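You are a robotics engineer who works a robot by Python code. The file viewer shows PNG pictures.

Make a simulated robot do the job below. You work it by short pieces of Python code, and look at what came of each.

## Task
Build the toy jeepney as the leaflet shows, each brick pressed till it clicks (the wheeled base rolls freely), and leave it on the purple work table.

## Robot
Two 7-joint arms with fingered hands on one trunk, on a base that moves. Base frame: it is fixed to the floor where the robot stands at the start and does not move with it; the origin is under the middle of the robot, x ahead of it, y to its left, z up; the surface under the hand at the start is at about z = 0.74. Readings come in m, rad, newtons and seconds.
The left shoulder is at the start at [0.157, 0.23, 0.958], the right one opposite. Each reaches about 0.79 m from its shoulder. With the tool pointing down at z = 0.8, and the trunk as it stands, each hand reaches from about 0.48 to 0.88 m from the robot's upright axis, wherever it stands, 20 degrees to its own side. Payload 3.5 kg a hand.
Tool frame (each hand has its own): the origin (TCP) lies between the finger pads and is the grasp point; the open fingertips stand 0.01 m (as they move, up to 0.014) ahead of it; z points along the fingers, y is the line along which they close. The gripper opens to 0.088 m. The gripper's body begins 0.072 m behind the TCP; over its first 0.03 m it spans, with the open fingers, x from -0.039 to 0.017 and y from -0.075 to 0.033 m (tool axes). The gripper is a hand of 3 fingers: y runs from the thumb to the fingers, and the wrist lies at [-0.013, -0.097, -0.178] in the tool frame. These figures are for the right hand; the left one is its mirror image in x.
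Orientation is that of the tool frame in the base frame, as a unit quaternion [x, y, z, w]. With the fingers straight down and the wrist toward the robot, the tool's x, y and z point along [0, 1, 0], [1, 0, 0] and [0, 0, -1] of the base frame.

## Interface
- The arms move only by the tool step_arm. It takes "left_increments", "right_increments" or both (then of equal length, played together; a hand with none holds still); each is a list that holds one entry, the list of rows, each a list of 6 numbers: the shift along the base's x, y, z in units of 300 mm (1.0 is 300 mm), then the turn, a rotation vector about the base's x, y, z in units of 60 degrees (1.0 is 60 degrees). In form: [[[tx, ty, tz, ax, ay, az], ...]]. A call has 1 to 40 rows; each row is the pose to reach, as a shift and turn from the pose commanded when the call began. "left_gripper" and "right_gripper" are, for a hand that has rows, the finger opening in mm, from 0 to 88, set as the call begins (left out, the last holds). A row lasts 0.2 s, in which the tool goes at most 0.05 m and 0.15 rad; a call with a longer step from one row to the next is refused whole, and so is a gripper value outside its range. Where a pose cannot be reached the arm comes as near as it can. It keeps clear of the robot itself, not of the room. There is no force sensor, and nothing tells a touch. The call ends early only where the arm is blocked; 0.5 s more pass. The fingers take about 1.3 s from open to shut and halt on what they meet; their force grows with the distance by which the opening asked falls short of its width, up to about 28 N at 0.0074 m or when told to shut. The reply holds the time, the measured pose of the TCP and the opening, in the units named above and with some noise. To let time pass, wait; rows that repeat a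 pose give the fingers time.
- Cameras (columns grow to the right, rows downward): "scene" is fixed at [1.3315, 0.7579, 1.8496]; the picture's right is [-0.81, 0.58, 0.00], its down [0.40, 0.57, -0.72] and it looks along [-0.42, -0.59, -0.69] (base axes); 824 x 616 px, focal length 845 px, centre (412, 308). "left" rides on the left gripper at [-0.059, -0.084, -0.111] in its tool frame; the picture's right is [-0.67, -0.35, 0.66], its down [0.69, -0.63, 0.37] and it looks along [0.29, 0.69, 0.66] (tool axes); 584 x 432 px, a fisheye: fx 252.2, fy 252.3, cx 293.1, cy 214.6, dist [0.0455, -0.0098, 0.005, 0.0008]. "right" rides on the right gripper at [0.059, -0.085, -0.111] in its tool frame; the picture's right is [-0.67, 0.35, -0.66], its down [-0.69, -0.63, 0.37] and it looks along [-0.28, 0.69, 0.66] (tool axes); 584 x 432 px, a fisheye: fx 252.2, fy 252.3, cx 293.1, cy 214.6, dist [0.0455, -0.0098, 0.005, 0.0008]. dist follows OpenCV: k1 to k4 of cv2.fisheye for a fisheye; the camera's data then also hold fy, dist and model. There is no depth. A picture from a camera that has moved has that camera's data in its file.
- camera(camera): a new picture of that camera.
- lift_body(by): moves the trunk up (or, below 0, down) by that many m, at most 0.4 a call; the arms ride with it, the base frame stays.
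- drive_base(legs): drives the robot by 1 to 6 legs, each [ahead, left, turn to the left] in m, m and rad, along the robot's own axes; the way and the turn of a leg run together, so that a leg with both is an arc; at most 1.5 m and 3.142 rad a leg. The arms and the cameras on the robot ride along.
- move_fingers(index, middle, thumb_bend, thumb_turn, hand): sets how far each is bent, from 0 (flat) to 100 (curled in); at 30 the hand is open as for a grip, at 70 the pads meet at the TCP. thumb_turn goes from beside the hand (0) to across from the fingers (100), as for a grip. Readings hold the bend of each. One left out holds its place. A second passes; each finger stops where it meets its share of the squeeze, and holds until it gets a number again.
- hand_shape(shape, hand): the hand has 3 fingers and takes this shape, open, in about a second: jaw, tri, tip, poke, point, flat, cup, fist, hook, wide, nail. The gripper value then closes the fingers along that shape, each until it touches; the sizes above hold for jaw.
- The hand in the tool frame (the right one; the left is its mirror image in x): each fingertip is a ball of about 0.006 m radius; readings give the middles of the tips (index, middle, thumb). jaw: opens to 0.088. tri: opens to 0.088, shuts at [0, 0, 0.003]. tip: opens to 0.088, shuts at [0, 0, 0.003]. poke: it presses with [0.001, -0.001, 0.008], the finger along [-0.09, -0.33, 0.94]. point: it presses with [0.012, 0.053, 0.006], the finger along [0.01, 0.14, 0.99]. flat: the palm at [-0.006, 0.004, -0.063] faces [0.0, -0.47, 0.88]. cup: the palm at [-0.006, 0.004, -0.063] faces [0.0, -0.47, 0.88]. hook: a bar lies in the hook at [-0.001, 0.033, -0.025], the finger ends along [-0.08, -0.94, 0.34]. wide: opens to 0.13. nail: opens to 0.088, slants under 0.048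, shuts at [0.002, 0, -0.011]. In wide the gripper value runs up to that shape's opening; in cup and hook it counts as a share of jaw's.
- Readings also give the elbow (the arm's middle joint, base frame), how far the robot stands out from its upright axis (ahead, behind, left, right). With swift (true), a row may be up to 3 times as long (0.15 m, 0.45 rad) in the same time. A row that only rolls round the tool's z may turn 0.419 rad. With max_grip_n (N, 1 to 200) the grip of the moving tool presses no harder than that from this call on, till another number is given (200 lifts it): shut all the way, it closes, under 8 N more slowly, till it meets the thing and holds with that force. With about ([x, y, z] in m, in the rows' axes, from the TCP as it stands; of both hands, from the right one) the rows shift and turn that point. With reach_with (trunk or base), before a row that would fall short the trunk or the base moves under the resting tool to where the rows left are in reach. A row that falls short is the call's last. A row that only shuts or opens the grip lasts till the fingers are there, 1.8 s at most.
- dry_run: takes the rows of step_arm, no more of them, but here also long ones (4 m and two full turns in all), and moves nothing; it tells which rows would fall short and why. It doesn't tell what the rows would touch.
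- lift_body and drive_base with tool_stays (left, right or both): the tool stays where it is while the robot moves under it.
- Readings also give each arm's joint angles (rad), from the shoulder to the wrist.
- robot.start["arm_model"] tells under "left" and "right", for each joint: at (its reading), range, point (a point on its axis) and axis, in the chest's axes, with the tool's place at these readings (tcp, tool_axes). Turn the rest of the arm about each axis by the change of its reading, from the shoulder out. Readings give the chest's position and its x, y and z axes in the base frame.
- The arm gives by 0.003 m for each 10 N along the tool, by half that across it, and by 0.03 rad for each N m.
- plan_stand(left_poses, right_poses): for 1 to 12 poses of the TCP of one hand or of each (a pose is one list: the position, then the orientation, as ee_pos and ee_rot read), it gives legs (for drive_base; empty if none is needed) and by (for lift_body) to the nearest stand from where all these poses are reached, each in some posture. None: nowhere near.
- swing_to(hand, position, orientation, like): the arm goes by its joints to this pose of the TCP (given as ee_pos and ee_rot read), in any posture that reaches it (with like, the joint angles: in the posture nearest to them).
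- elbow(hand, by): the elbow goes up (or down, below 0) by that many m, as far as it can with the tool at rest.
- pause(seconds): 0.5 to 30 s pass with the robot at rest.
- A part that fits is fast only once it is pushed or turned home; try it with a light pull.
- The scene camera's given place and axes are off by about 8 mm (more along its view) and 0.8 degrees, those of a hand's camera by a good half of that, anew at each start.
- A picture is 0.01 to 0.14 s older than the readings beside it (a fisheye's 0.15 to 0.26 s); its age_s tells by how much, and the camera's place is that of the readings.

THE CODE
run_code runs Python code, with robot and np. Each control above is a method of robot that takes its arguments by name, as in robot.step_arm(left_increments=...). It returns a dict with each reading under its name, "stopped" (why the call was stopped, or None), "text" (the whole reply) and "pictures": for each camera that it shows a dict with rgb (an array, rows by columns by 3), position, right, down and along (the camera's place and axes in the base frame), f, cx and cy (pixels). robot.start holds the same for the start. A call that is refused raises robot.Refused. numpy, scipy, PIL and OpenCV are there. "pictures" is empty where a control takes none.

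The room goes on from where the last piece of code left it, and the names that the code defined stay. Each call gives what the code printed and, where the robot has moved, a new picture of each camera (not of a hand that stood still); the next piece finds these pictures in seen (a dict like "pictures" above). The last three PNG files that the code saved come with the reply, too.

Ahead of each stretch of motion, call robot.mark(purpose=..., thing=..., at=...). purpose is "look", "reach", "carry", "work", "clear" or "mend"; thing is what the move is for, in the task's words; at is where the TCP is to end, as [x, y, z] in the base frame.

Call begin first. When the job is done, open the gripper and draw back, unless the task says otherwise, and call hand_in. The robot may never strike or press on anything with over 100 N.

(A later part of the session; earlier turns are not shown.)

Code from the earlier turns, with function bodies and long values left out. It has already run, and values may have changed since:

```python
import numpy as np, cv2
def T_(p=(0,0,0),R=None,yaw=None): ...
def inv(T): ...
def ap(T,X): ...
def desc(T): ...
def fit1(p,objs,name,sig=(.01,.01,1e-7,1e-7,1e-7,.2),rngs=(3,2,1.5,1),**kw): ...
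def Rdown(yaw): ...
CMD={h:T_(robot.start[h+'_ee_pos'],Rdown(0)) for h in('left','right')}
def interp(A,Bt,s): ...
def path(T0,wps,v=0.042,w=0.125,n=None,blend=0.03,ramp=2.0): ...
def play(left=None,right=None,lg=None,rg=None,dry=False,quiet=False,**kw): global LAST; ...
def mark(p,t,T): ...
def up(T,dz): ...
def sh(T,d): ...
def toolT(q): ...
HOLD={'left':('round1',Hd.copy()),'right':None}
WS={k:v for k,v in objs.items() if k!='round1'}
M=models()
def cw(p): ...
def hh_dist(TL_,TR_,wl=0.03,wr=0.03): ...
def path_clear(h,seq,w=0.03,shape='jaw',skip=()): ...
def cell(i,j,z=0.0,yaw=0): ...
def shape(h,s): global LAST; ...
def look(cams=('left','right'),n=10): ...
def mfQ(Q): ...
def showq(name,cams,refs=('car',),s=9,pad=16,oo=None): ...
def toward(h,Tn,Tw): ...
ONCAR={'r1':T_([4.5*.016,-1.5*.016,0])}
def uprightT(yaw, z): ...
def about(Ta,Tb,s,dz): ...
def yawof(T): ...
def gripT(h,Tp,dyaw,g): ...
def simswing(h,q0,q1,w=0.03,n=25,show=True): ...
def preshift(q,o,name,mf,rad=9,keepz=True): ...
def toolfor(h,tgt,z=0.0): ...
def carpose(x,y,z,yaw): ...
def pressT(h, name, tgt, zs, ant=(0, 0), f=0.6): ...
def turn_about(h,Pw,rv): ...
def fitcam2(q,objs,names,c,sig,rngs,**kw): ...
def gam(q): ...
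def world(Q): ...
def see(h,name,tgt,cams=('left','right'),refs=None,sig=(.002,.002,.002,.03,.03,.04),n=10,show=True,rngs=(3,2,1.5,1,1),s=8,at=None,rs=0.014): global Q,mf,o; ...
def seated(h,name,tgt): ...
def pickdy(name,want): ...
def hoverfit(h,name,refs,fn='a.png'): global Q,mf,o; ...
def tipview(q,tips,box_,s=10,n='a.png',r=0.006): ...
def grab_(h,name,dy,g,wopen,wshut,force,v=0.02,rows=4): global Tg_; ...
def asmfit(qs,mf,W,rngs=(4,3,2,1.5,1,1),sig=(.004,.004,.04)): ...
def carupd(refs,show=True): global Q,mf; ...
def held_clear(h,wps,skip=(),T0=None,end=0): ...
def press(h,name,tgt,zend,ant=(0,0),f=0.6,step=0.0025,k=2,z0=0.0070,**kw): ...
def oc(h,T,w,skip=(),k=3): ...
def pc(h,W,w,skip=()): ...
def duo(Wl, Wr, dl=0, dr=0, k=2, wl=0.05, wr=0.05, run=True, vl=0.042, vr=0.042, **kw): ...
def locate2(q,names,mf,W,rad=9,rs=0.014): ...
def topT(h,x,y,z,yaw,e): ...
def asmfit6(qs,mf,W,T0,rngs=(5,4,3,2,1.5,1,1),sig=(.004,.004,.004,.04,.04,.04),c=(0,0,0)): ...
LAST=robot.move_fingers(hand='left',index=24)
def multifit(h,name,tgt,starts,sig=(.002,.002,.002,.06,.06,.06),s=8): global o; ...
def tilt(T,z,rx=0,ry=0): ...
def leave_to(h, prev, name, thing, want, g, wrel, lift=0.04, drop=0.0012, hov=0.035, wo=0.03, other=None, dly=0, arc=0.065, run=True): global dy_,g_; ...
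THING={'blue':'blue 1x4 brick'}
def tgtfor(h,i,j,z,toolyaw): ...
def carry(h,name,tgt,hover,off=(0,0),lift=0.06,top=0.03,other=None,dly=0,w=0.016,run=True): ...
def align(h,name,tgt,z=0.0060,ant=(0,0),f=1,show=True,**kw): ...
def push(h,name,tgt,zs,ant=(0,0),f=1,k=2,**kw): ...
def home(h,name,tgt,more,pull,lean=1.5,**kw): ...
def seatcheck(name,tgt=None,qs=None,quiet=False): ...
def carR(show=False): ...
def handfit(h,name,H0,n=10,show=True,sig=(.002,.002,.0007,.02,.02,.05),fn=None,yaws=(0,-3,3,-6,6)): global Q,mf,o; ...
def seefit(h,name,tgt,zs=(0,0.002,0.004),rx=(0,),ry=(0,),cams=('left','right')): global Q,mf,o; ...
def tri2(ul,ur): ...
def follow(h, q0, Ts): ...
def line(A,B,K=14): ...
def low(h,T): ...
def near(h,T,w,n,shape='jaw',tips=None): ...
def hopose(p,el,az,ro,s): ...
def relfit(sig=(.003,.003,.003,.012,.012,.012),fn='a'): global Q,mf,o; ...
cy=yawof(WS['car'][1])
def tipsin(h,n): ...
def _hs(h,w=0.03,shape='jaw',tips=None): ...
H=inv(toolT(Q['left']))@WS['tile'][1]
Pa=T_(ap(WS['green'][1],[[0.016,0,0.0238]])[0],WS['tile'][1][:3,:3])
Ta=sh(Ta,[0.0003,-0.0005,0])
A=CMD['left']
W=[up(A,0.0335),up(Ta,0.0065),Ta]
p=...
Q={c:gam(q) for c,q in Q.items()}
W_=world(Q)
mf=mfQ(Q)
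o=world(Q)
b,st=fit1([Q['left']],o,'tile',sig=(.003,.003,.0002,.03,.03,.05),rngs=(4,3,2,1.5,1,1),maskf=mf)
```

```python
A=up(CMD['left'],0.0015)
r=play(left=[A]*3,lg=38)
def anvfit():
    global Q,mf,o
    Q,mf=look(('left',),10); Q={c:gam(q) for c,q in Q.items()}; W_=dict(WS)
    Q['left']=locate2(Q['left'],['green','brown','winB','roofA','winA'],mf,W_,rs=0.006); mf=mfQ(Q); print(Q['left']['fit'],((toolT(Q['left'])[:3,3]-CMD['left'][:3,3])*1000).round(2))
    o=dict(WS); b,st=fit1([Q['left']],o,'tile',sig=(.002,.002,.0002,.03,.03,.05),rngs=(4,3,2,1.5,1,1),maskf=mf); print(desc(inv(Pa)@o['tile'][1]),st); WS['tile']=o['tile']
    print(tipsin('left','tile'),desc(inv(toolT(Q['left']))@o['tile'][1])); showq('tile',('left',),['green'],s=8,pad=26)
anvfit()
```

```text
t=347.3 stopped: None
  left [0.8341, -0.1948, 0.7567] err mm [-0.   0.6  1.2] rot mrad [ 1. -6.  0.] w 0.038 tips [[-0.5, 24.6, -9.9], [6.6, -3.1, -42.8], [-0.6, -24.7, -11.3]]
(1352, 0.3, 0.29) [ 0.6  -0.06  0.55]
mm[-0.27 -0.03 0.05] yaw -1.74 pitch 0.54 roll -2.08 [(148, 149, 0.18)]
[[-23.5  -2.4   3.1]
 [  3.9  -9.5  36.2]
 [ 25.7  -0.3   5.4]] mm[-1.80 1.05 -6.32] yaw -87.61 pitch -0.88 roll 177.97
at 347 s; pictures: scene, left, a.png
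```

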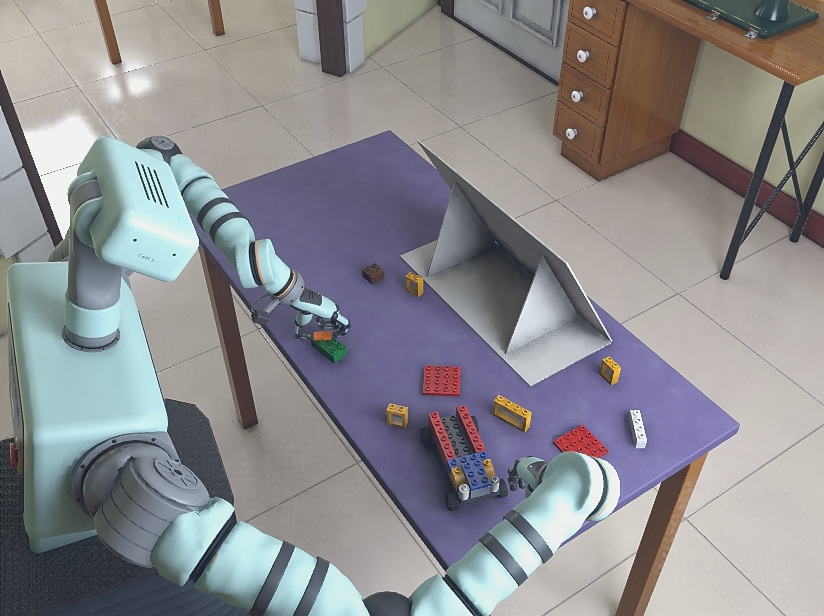

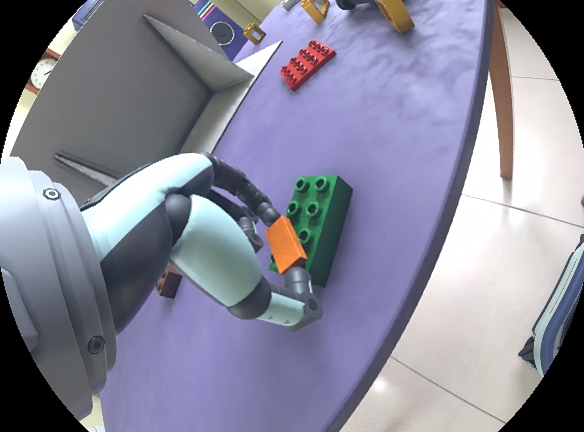

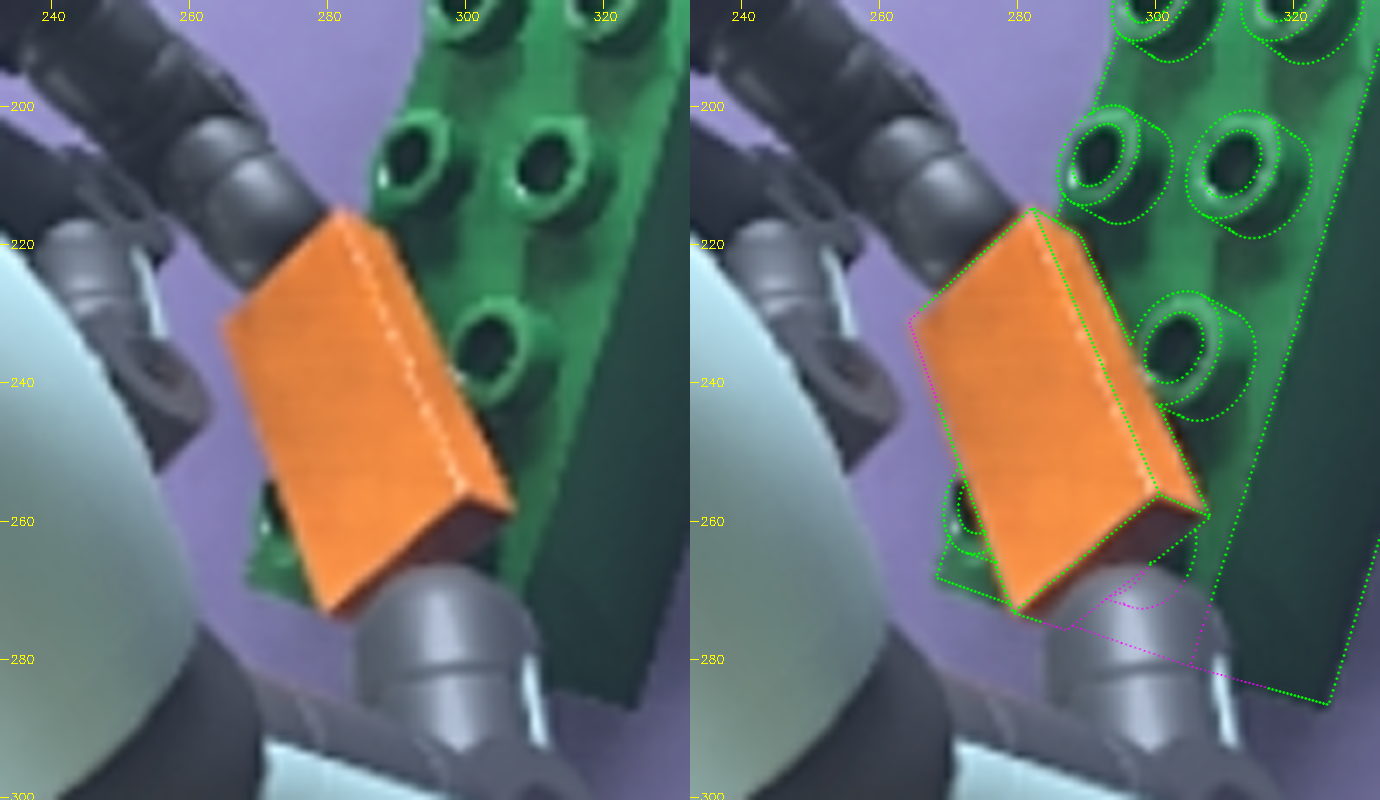

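```python
A=CMD['left']
r=play(left=[A],lg=0,max_grip_n=4,quiet=True)
r=play(left=[up(A,z) for z in(0.002,0.008,0.016,0.02)])
handfit('left','tile',inv(toolT(Q['left']))@WS['tile'][1],sig=(.002,.002,.0008,.05,.05,.05))
print((ap(inv(HOLD['left'][1]),np.array(LAST['left_fingertips']))*1000).round(1))
```

```text
t=349.7 stopped: None
  left [0.8339, -0.1947, 0.7764] err mm [-0.2  0.7  0.9] rot mrad [ 1. -6. -1.] w 0.026 tips [[-0.1, 19.0, -10.1], [7.1, -2.5, -45.4], [-1.4, -20.5, -10.3]]
left tile in hand mm[-2.18 -0.17 -6.05] yaw -88.35 pitch 0.62 roll -177.85 0.49 [(139, 139, 0.16)] [ 0.61  0.38  0.62 17.81 12.95  9.66]
[[-19.1  -2.5   4.4]
 [  3.   -7.7  39.6]
 [ 20.4  -0.    4. ]]
at 350 s; pictures: scene, left, c.png
```

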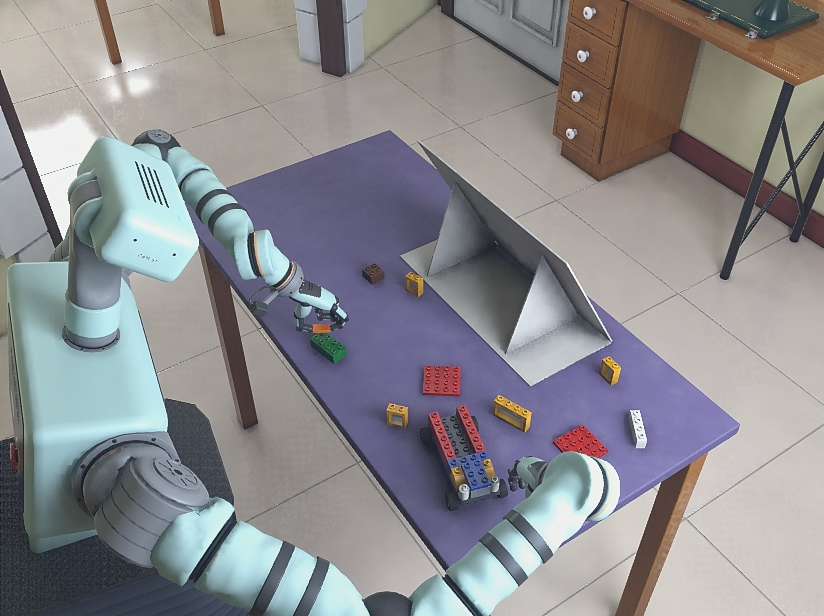

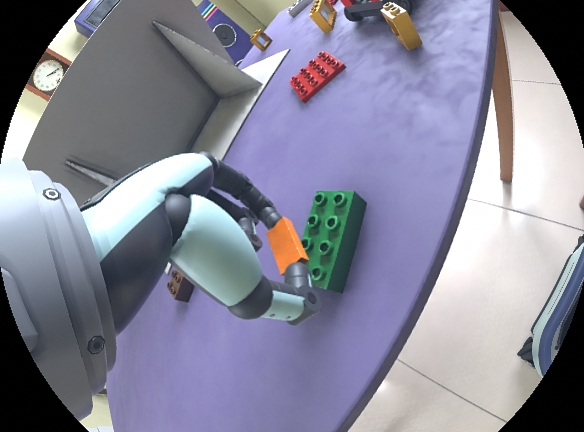

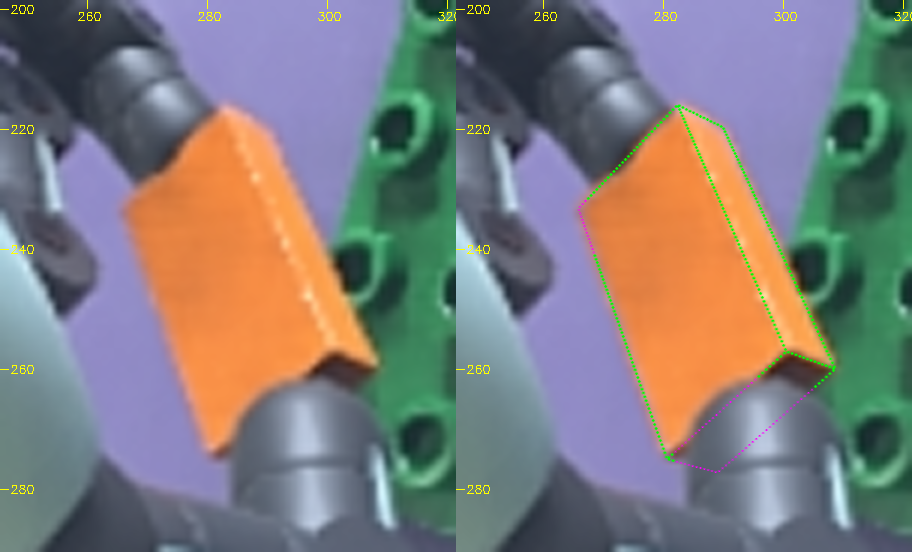

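```python
tgt=tgtfor('left',9,1.5,0.0256,cy+90); print(desc(tgt),desc(toolfor('left',tgt)))
Ro=carpose(0.160,0.036,0.045,250)
r=carry('left','tile',tgt,0.012,off=(-0.002,0),lift=0.04,top=0.025,other=[Ro],dly=4)
if r: print(r['left_grip_width']); see('left','tile',tgt,sig=(.002,.002,.002,.06,.06,.04))
```

```text
mm[819.75 233.78 795.26] yaw -18.97 pitch 0.00 roll 0.00 mm[818.80 231.56 789.30] yaw -107.32 pitch -2.13 roll 179.32
held [('bplate', 7.4), ('grey', 13.8), ('round2', 13.8), ('slope2', 13.8)] hand [('bplate', -6), ('grey', -1), ('r1', 0), ('green', 5)]
hand gap 19
every row is in reach
left fingertips at the last pose, as now bent (base frame): [[0.8, 0.238, 0.812], [0.819, 0.225, 0.848], [0.838, 0.226, 0.813]]
right fingertips at the last pose, as now bent (base frame): [[0.809, 0.293, 0.812], [0.795, 0.297, 0.811], [0.827, 0.363, 0.812]]
t=353.7 stopped: None
  left [0.8188, 0.232, 0.8021] err mm [0.6 2.3 0.8] rot mrad [ 1. -1. -1.] w 0.0264 tips [[-1.7, 18.4, -10.3], [7.1, -2.5, -45.4], [-1.4, -20.5, -10.3]]
  right [0.8144, 0.3302, 0.8144] err mm [ 0.1  1.5 -0.3] rot mrad [-4. -1.  3.] w 0.0615 tips [[6.4, 34.9, 2.9], [-7.5, 36.2, 4.2], [0.4, -37.1, 2.7]]
[1.895, -0.051, -1.368, 0.967, 1.367, -1.627, 1.906]
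0.0264
left (1959, 0.31, 0.38) seen-cmd [-1.61  2.34 -2.02] [-1.5  1.5  2.1]
right (1332, 0.39, 0.22) seen-cmd [ 1.99  1.43 -2.05] [-3.9  3.9  7.5]
prior mm[-2.28 -0.30 9.97] yaw 0.12 pitch 0.05 roll -0.11
fit   mm[-1.68 0.01 10.67] yaw 0.68 pitch 0.37 roll -0.70 [(142, 144, 0.21), (92, 98, 0.28)] [ 0.24  0.21  0.23 14.89 10.79  8.91]
in hand mm[-2.45 -0.77 -6.76] yaw -88.92 pitch 0.32 roll -178.44
at 354 s; pictures: scene, right, left, a.png, b.png
```

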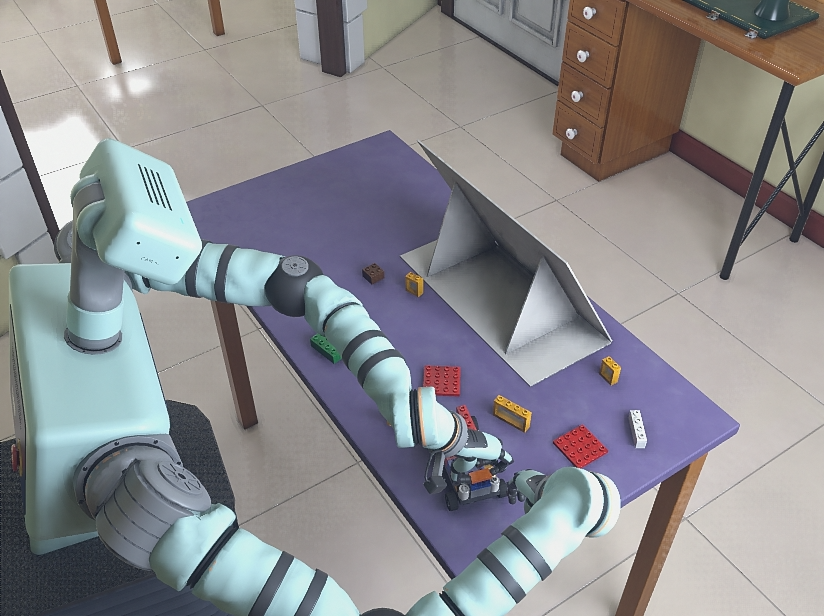

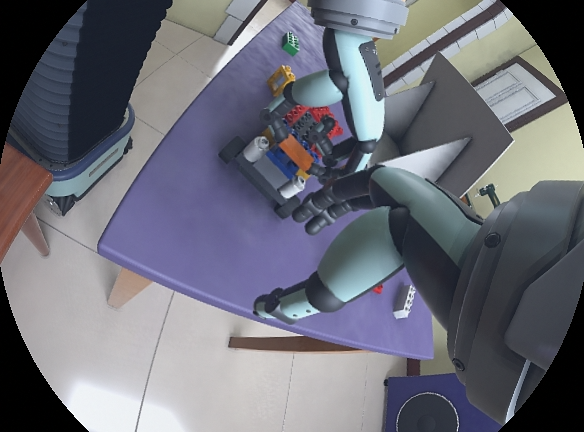

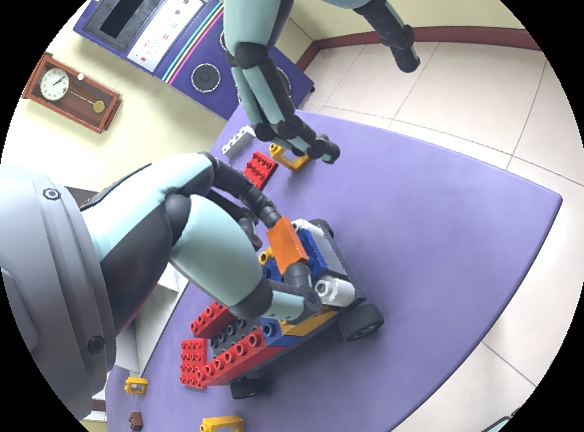

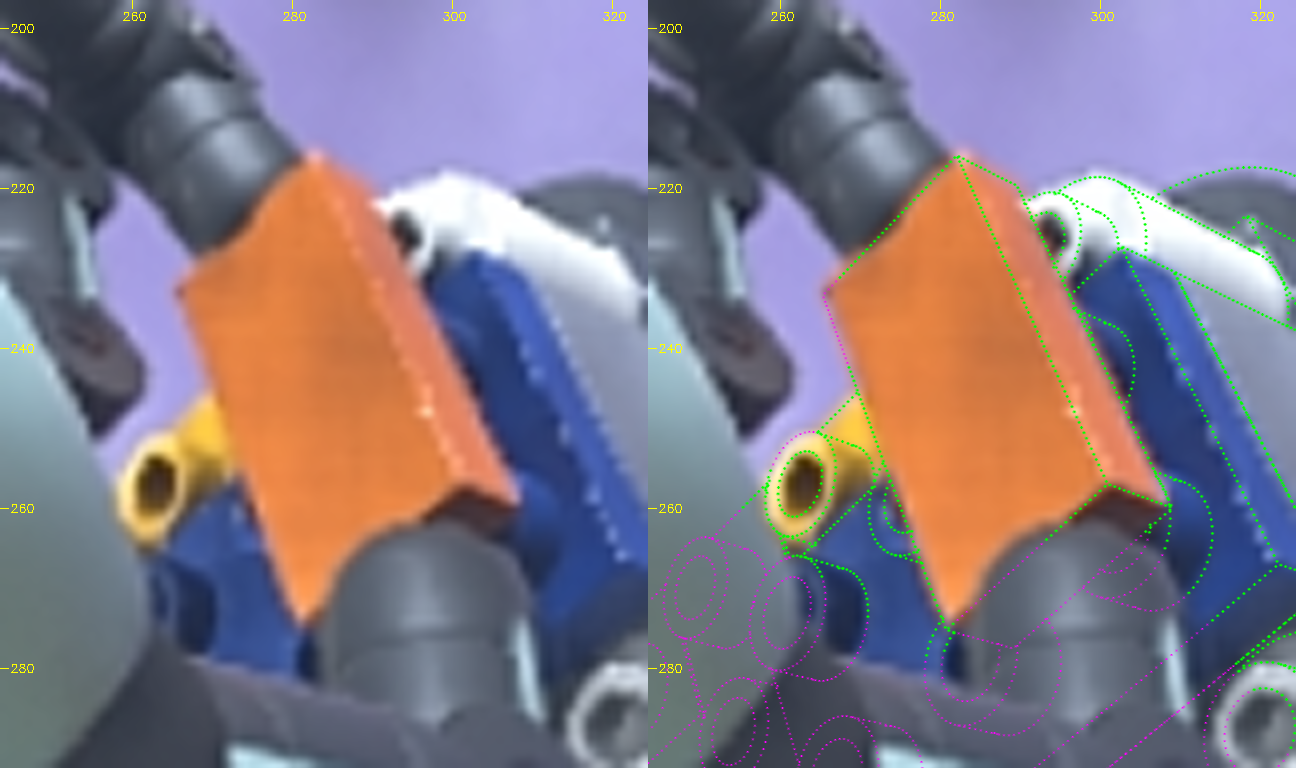

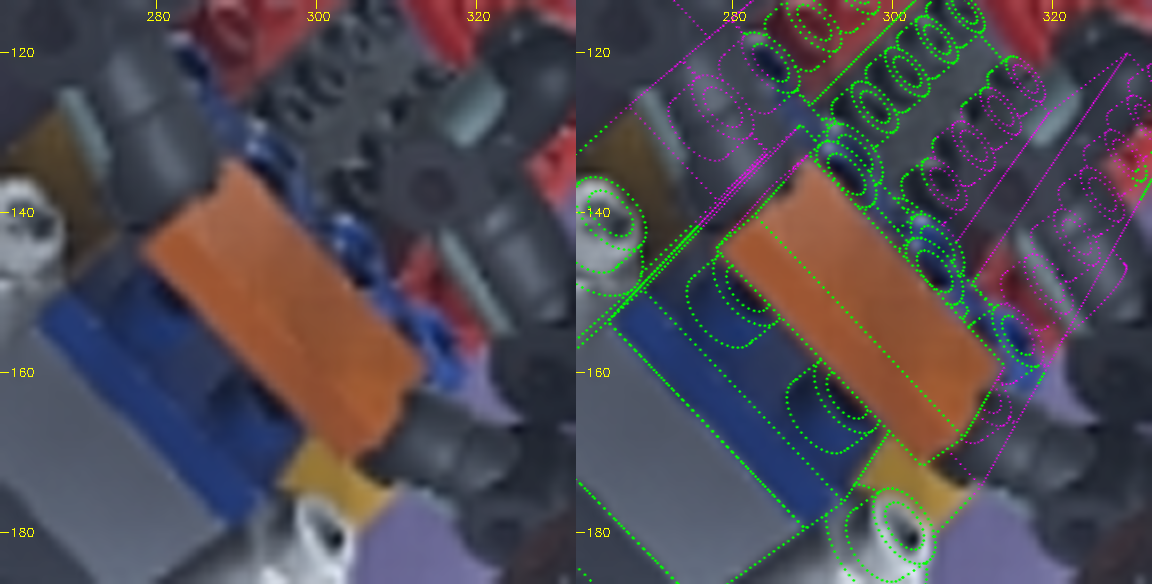

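```python
align('left','tile',tgt,z=0.0064,ant=(0.0002,0.0005),f=0.5,sig=(.002,.002,.002,.04,.04,.04))
```

```text
left (1899, 0.32, 0.39) seen-cmd [-1.67  1.03 -0.88] [-1.3 -0.1  5.3]
right (1302, 0.32, 0.25) seen-cmd [ 2.01  1.2  -1.62] [-1.8  5.9  5.3]
prior mm[0.55 -0.76 7.54] yaw 0.18 pitch 0.11 roll -0.31
fit   mm[0.81 -0.59 7.82] yaw 0.20 pitch 0.24 roll -0.16 [(141, 144, 0.18), (88, 96, 0.28)] [ 0.25  0.21  0.23 14.51 10.44  9.01]
in hand mm[-2.60 -1.03 -7.04] yaw -88.94 pitch 0.18 roll -178.29
at 354 s; pictures: scene, left, a.png, b.png
```

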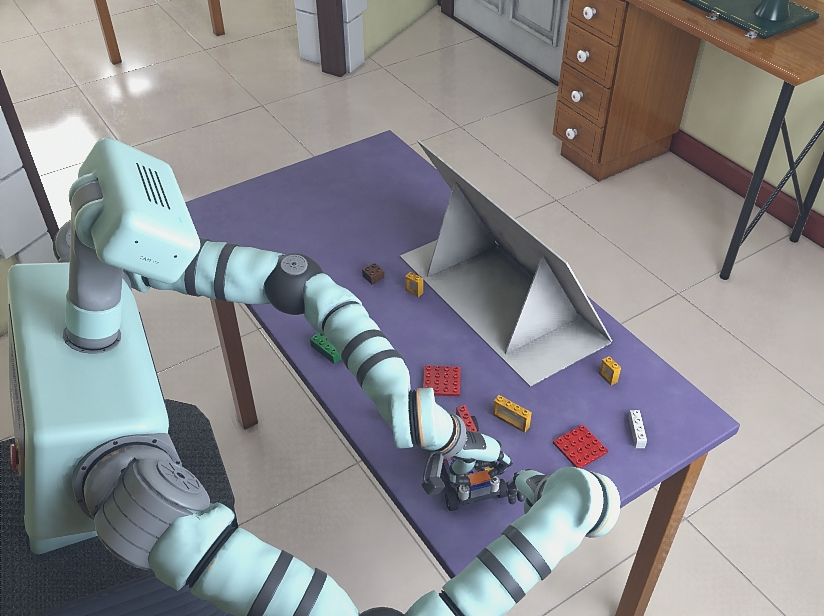

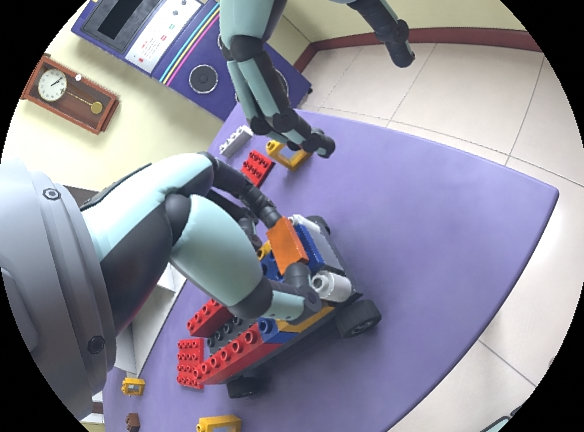

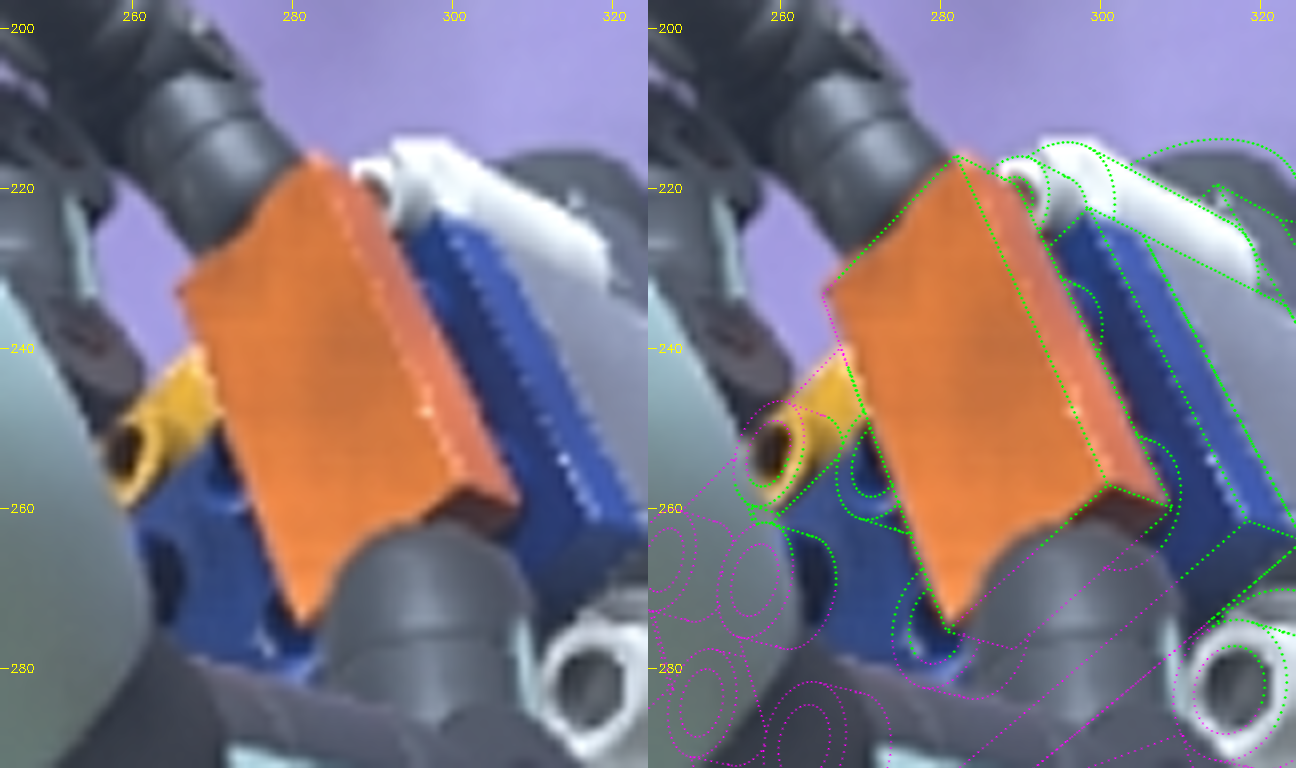

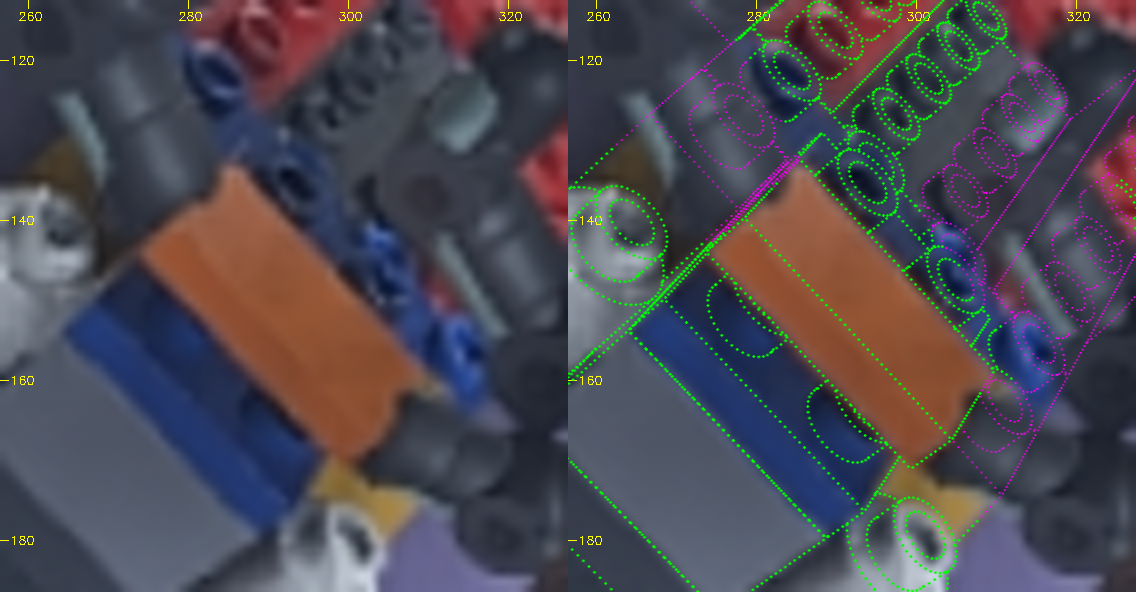

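```python
mark('work',THING['tile'],toolfor('left',tgt))
r=push('left','tile',tgt,[0.0062,0.0050,0.0036,0.002,0.0004],ant=(0.0001,0.0001),f=0.3,k=1)
seefit('left','tile',tgt,zs=(0.0015,0.003,0.0046),rx=(0,-6,6),ry=(0,))
def corners(n): d=M[WS[n][0]]['dim']; return (ap(inv(tgt)@o[n][1],[[x*d[0]/2,y*d[1]/2,0] for x in(-1,1) for y in(-1,1)])*1000).round(1)
print(corners('tile'))
```

```text
t=355.8 stopped: None
  left [0.8192, 0.2329, 0.7922] err mm [-0.5  2.4  2.6] rot mrad [ 3. -1.  4.] w 0.0267 tips [[-1.6, 19.2, -11.0], [7.1, -2.5, -45.4], [-1.4, -20.5, -10.3]]
left (1863, 0.31, 0.41) seen-cmd [-1.55  0.67  0.41] [-1.8  0.9  8.7]
right (1284, 0.37, 0.23) seen-cmd [ 2.09  0.75 -2.36] [-5.5  6.9  5. ]
fit   mm[-0.10 0.02 2.91] yaw 0.05 pitch -0.05 roll 2.96 0.92 [(145, 146, 0.19), (93, 100, 0.24)]
in hand mm[-2.77 -0.60 -8.27] yaw -88.79 pitch 0.44 roll -175.18
[[-15.9  -7.8   2.5]
 [-15.9   7.8   3.3]
 [ 15.7  -7.8   2.5]
 [ 15.7   7.8   3.3]]
at 356 s; pictures: scene, left, a.png, b.png
```

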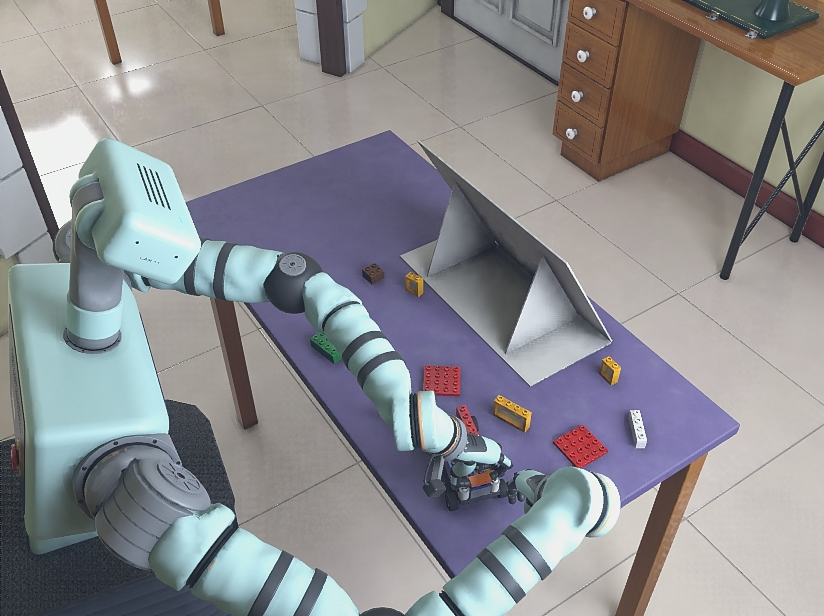

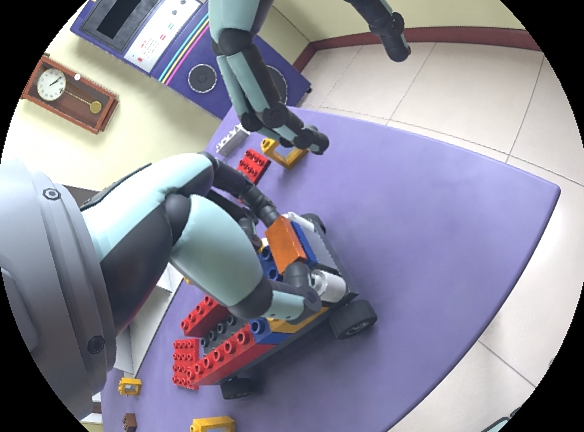

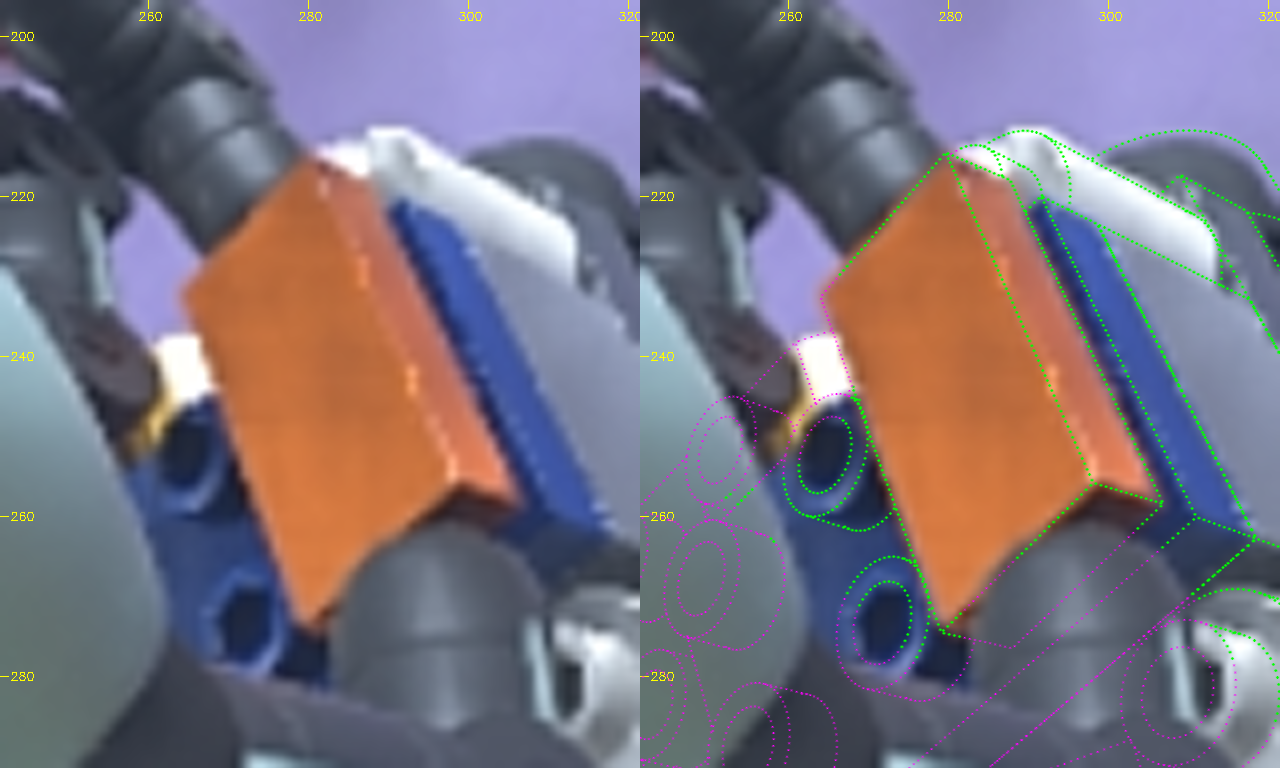

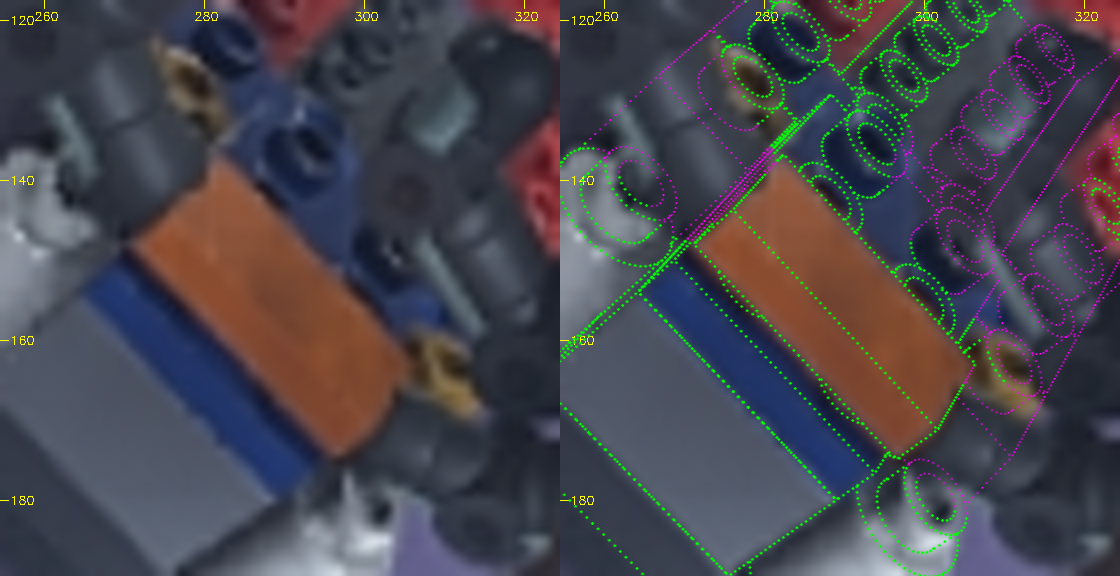

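```python
WS['tile']=o['tile']; HOLD['left']=None
Rt=Rdown(cy+90); Pt=T_(tgt[:3,3]-Rt@np.array([-0.0036,-0.0004,0]),Rt); Pc=toward('left',toolT(Q['left']),Pt); Pc[:3,:3]=Rt; Pc[2,3]=Pt[2,3]+0.0015
A=CMD['left']
r=play(left=[up(A,0.0015),up(A,0.0025),up(A,0.008),up(Pc,0.009),up(Pc,0.0115)],lg=42,quiet=True)
r=play(left=[up(Pc,z) for z in(0.0115,0.0115,0.010,0.0075,0.005,0.0025,0,-0.002,-0.0038,-0.0038)],lg=9,max_grip_n=20)
seefit(None,'tile',tgt,zs=(0,0.001,0.003),rx=(0,))
print(corners('tile')); print(tipsin('left','tile'))
```

```text
t=360.4 stopped: None
  left [0.818, 0.2307, 0.7985] err mm [-1.7  0.9  5.5] rot mrad [0. 3. 3.] w 0.0096 tips [[-3.0, 10.1, -11.3], [7.4, -2.7, -38.7], [-1.8, -11.0, -12.5]]
left (2420, 0.31, 0.43) seen-cmd [-2.07  0.31  3.69] [-1.5  2.6  4.3]
right (1138, 0.34, 0.27) seen-cmd [ 2.55  0.88 -1.16] [-0.7  3.9  4.9]
fit   mm[-0.14 -0.04 -0.23] yaw 0.11 pitch -0.36 roll 1.59 0.84 [(103, 104, 0.2), (81, 83, 0.21)]
[[-15.9  -7.9  -0.5]
 [-16.    7.7  -0.1]
 [ 15.7  -7.8  -0.4]
 [ 15.6   7.8   0.1]]
[[-10.8  -0.6   9.8]
 [  2.1  -9.5  37.7]
 [ 10.3  -1.7  11. ]]
at 360 s; pictures: scene, left, a.png, b.png
```

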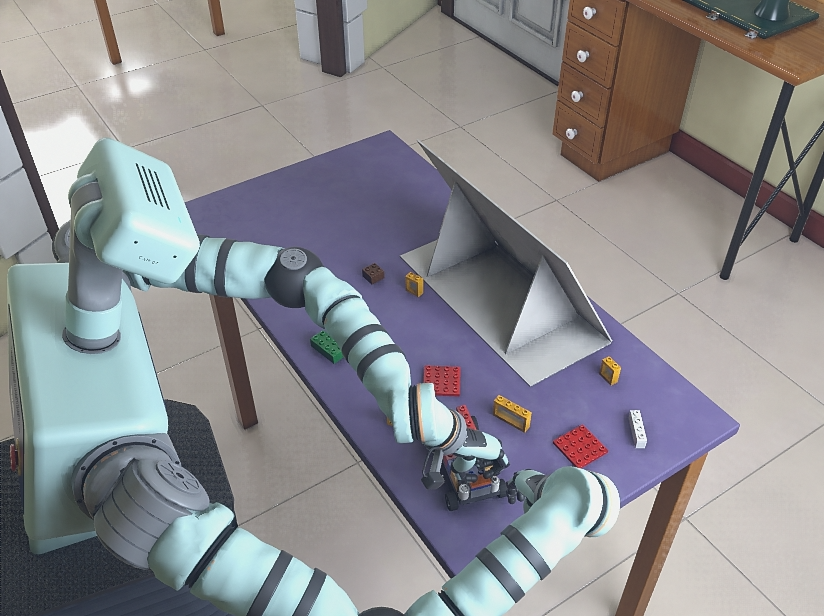

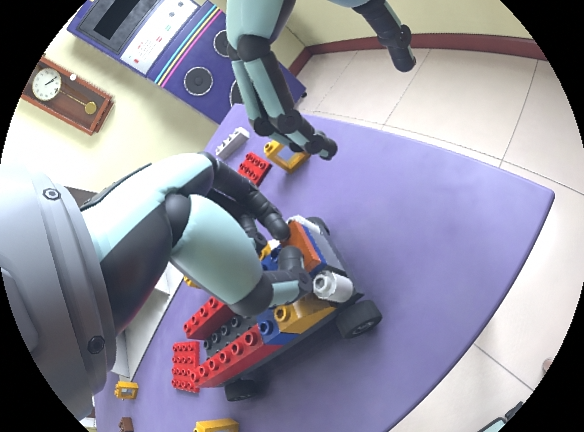

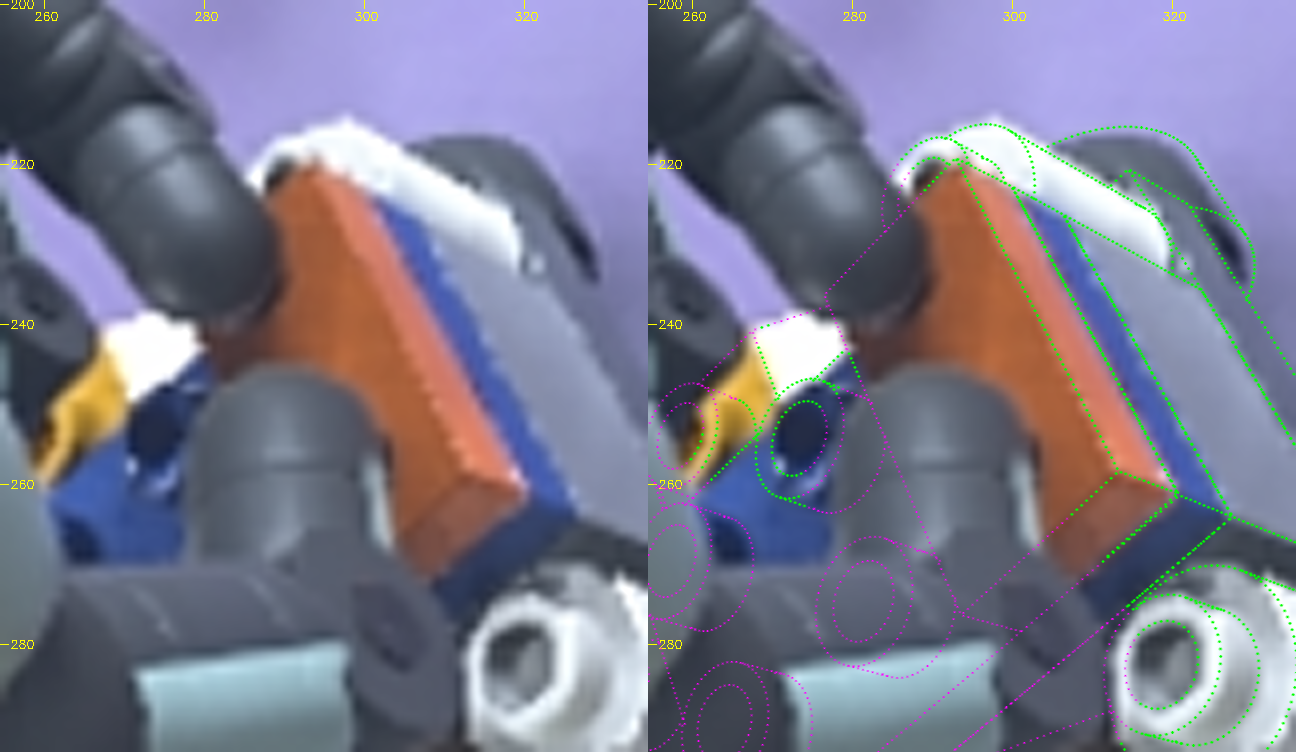

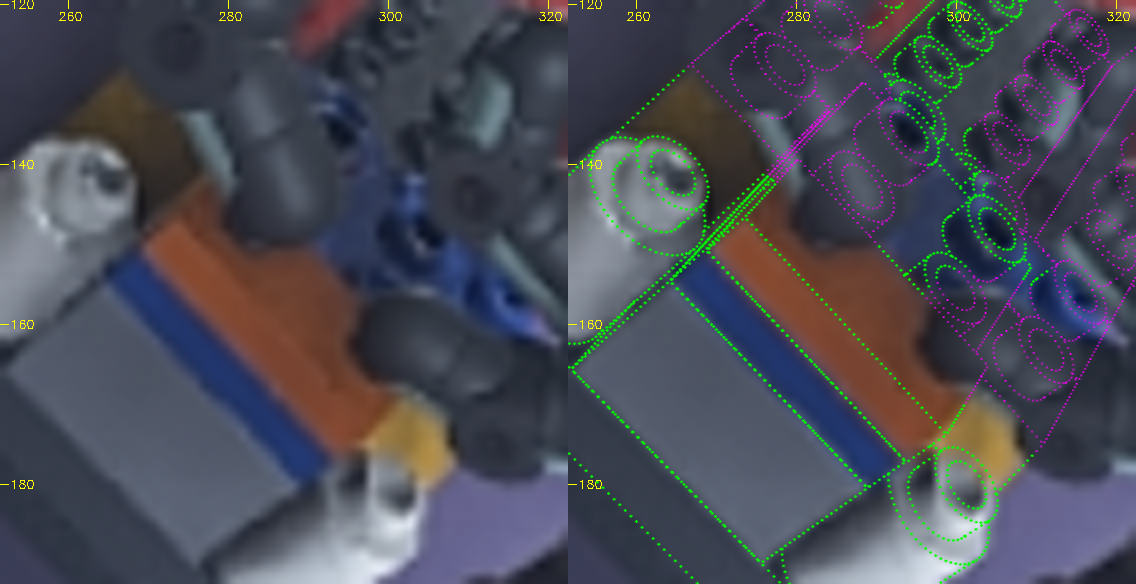

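```python
WS['tile']=('tile',tgt.copy()); ONCAR['tile']=inv(WS['car'][1])@tgt
THING['scr']='yellow windscreen 1x4x2'
dy_=pickdy('scr',197); g_=(0,0,0.0394); Tg=gripT('right',WS['scr'][1],dy_,g_); Hv=up(Tg,0.028)
Lo=carpose(-0.128,-0.062,0.052,130)
Tp=T_(cell(6,1.5,0.0192+0.0394)[:3,3],Rdown(cy+180))
print('gaps',[round(hh_dist(Lo,T,0.088,0.034)*1000) for T in(Tg,Hv,up(Tg,0.07),up(Tp,0.03),Tp)],oc('left',Lo,0.088))
Wl=[up(CMD['left'],0.06),up(Lo,0.035),Lo]; Mid=interp(CMD['right'],Hv,0.5); Mid[2,3]=0.85; Wr=[Mid,up(Hv,0.02),Hv]
print(pc('right',Wr,0.034),oc('right',Tg,0.034,['scr']),path_clear('left',Wl[1:],0.02,'jaw',()) )
r=duo(Wl,Wr,dr=5,wl=0.02,wr=0.04,run=False)
```

```text
gaps [25, 41, 62, 70, 63] [(26, 'red2'), (43, 'car'), (43, 'red1')]
[('scr', 26), ('round2', 34), ('tile', 38), ('bplate', 39)] [(38, 'car'), (45, 'red1'), (71, 'roofB')] [('r1', -6), ('round2', -6), ('slope1', -6), ('red2', 17)]
rows 15 hand gap 24
every row is in reach
left fingertips at the last pose, as now bent (base frame): [[0.808, 0.036, 0.833], [0.809, 0.019, 0.861], [0.821, 0.019, 0.834]]
right fingertips at the last pose, as now bent (base frame): [[0.643, 0.126, 0.803], [0.638, 0.139, 0.802], [0.71, 0.154, 0.803]]
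at 360 s; pictures: scene
```

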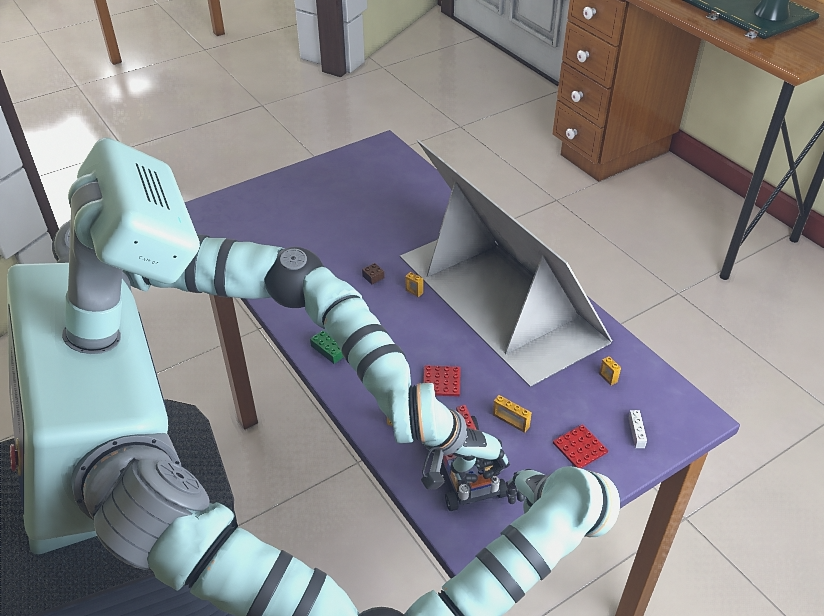

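```python
mark('reach',THING['scr'],Tg)
r=duo(Wl,Wr,dr=5,wl=0.02,wr=0.04,rg=32)
shape('left','tri')
hoverfit('right','scr',['roofA','roofB','winD','white','winB'])
Qr=Q['right']
```

```text
rows 15 hand gap 24
t=364.6 stopped: None
  left [0.8122, 0.0277, 0.8229] err mm [-1.2  3.2  1.2] rot mrad [-1.  2.  2.] w 0.0089 tips [[-1.1, 10.0, -9.5], [7.4, -2.7, -38.7], [-2.0, -11.3, -11.0]]
  right [0.6738, 0.1429, 0.806] err mm [-1.  -0.3  0.1] rot mrad [ 0. -3. -2.] w 0.0309 tips [[7.1, 21.3, 2.1], [-8.2, 22.4, 2.7], [-0.2, -23.4, 3.2]]
[1.684, 0.819, -1.321, 1.981, 1.332, -1.306, 1.396] [1.269, 0.579, -0.567, 1.377, 1.285, -1.527, 0.663]
right (2233, 0.28, 0.42) seen-cmd [ 2.4  -1.53  0.64] [ 1.3 -3.7  2.7]
scr moved mm[0.24 -0.17 0.00] yaw 0.06 pitch 0.00 roll 0.00 [(350, 350, 0.2)] [0.1  0.09 0.   0.   0.   4.88]
at 371 s; pictures: scene, right, left, a.png
```

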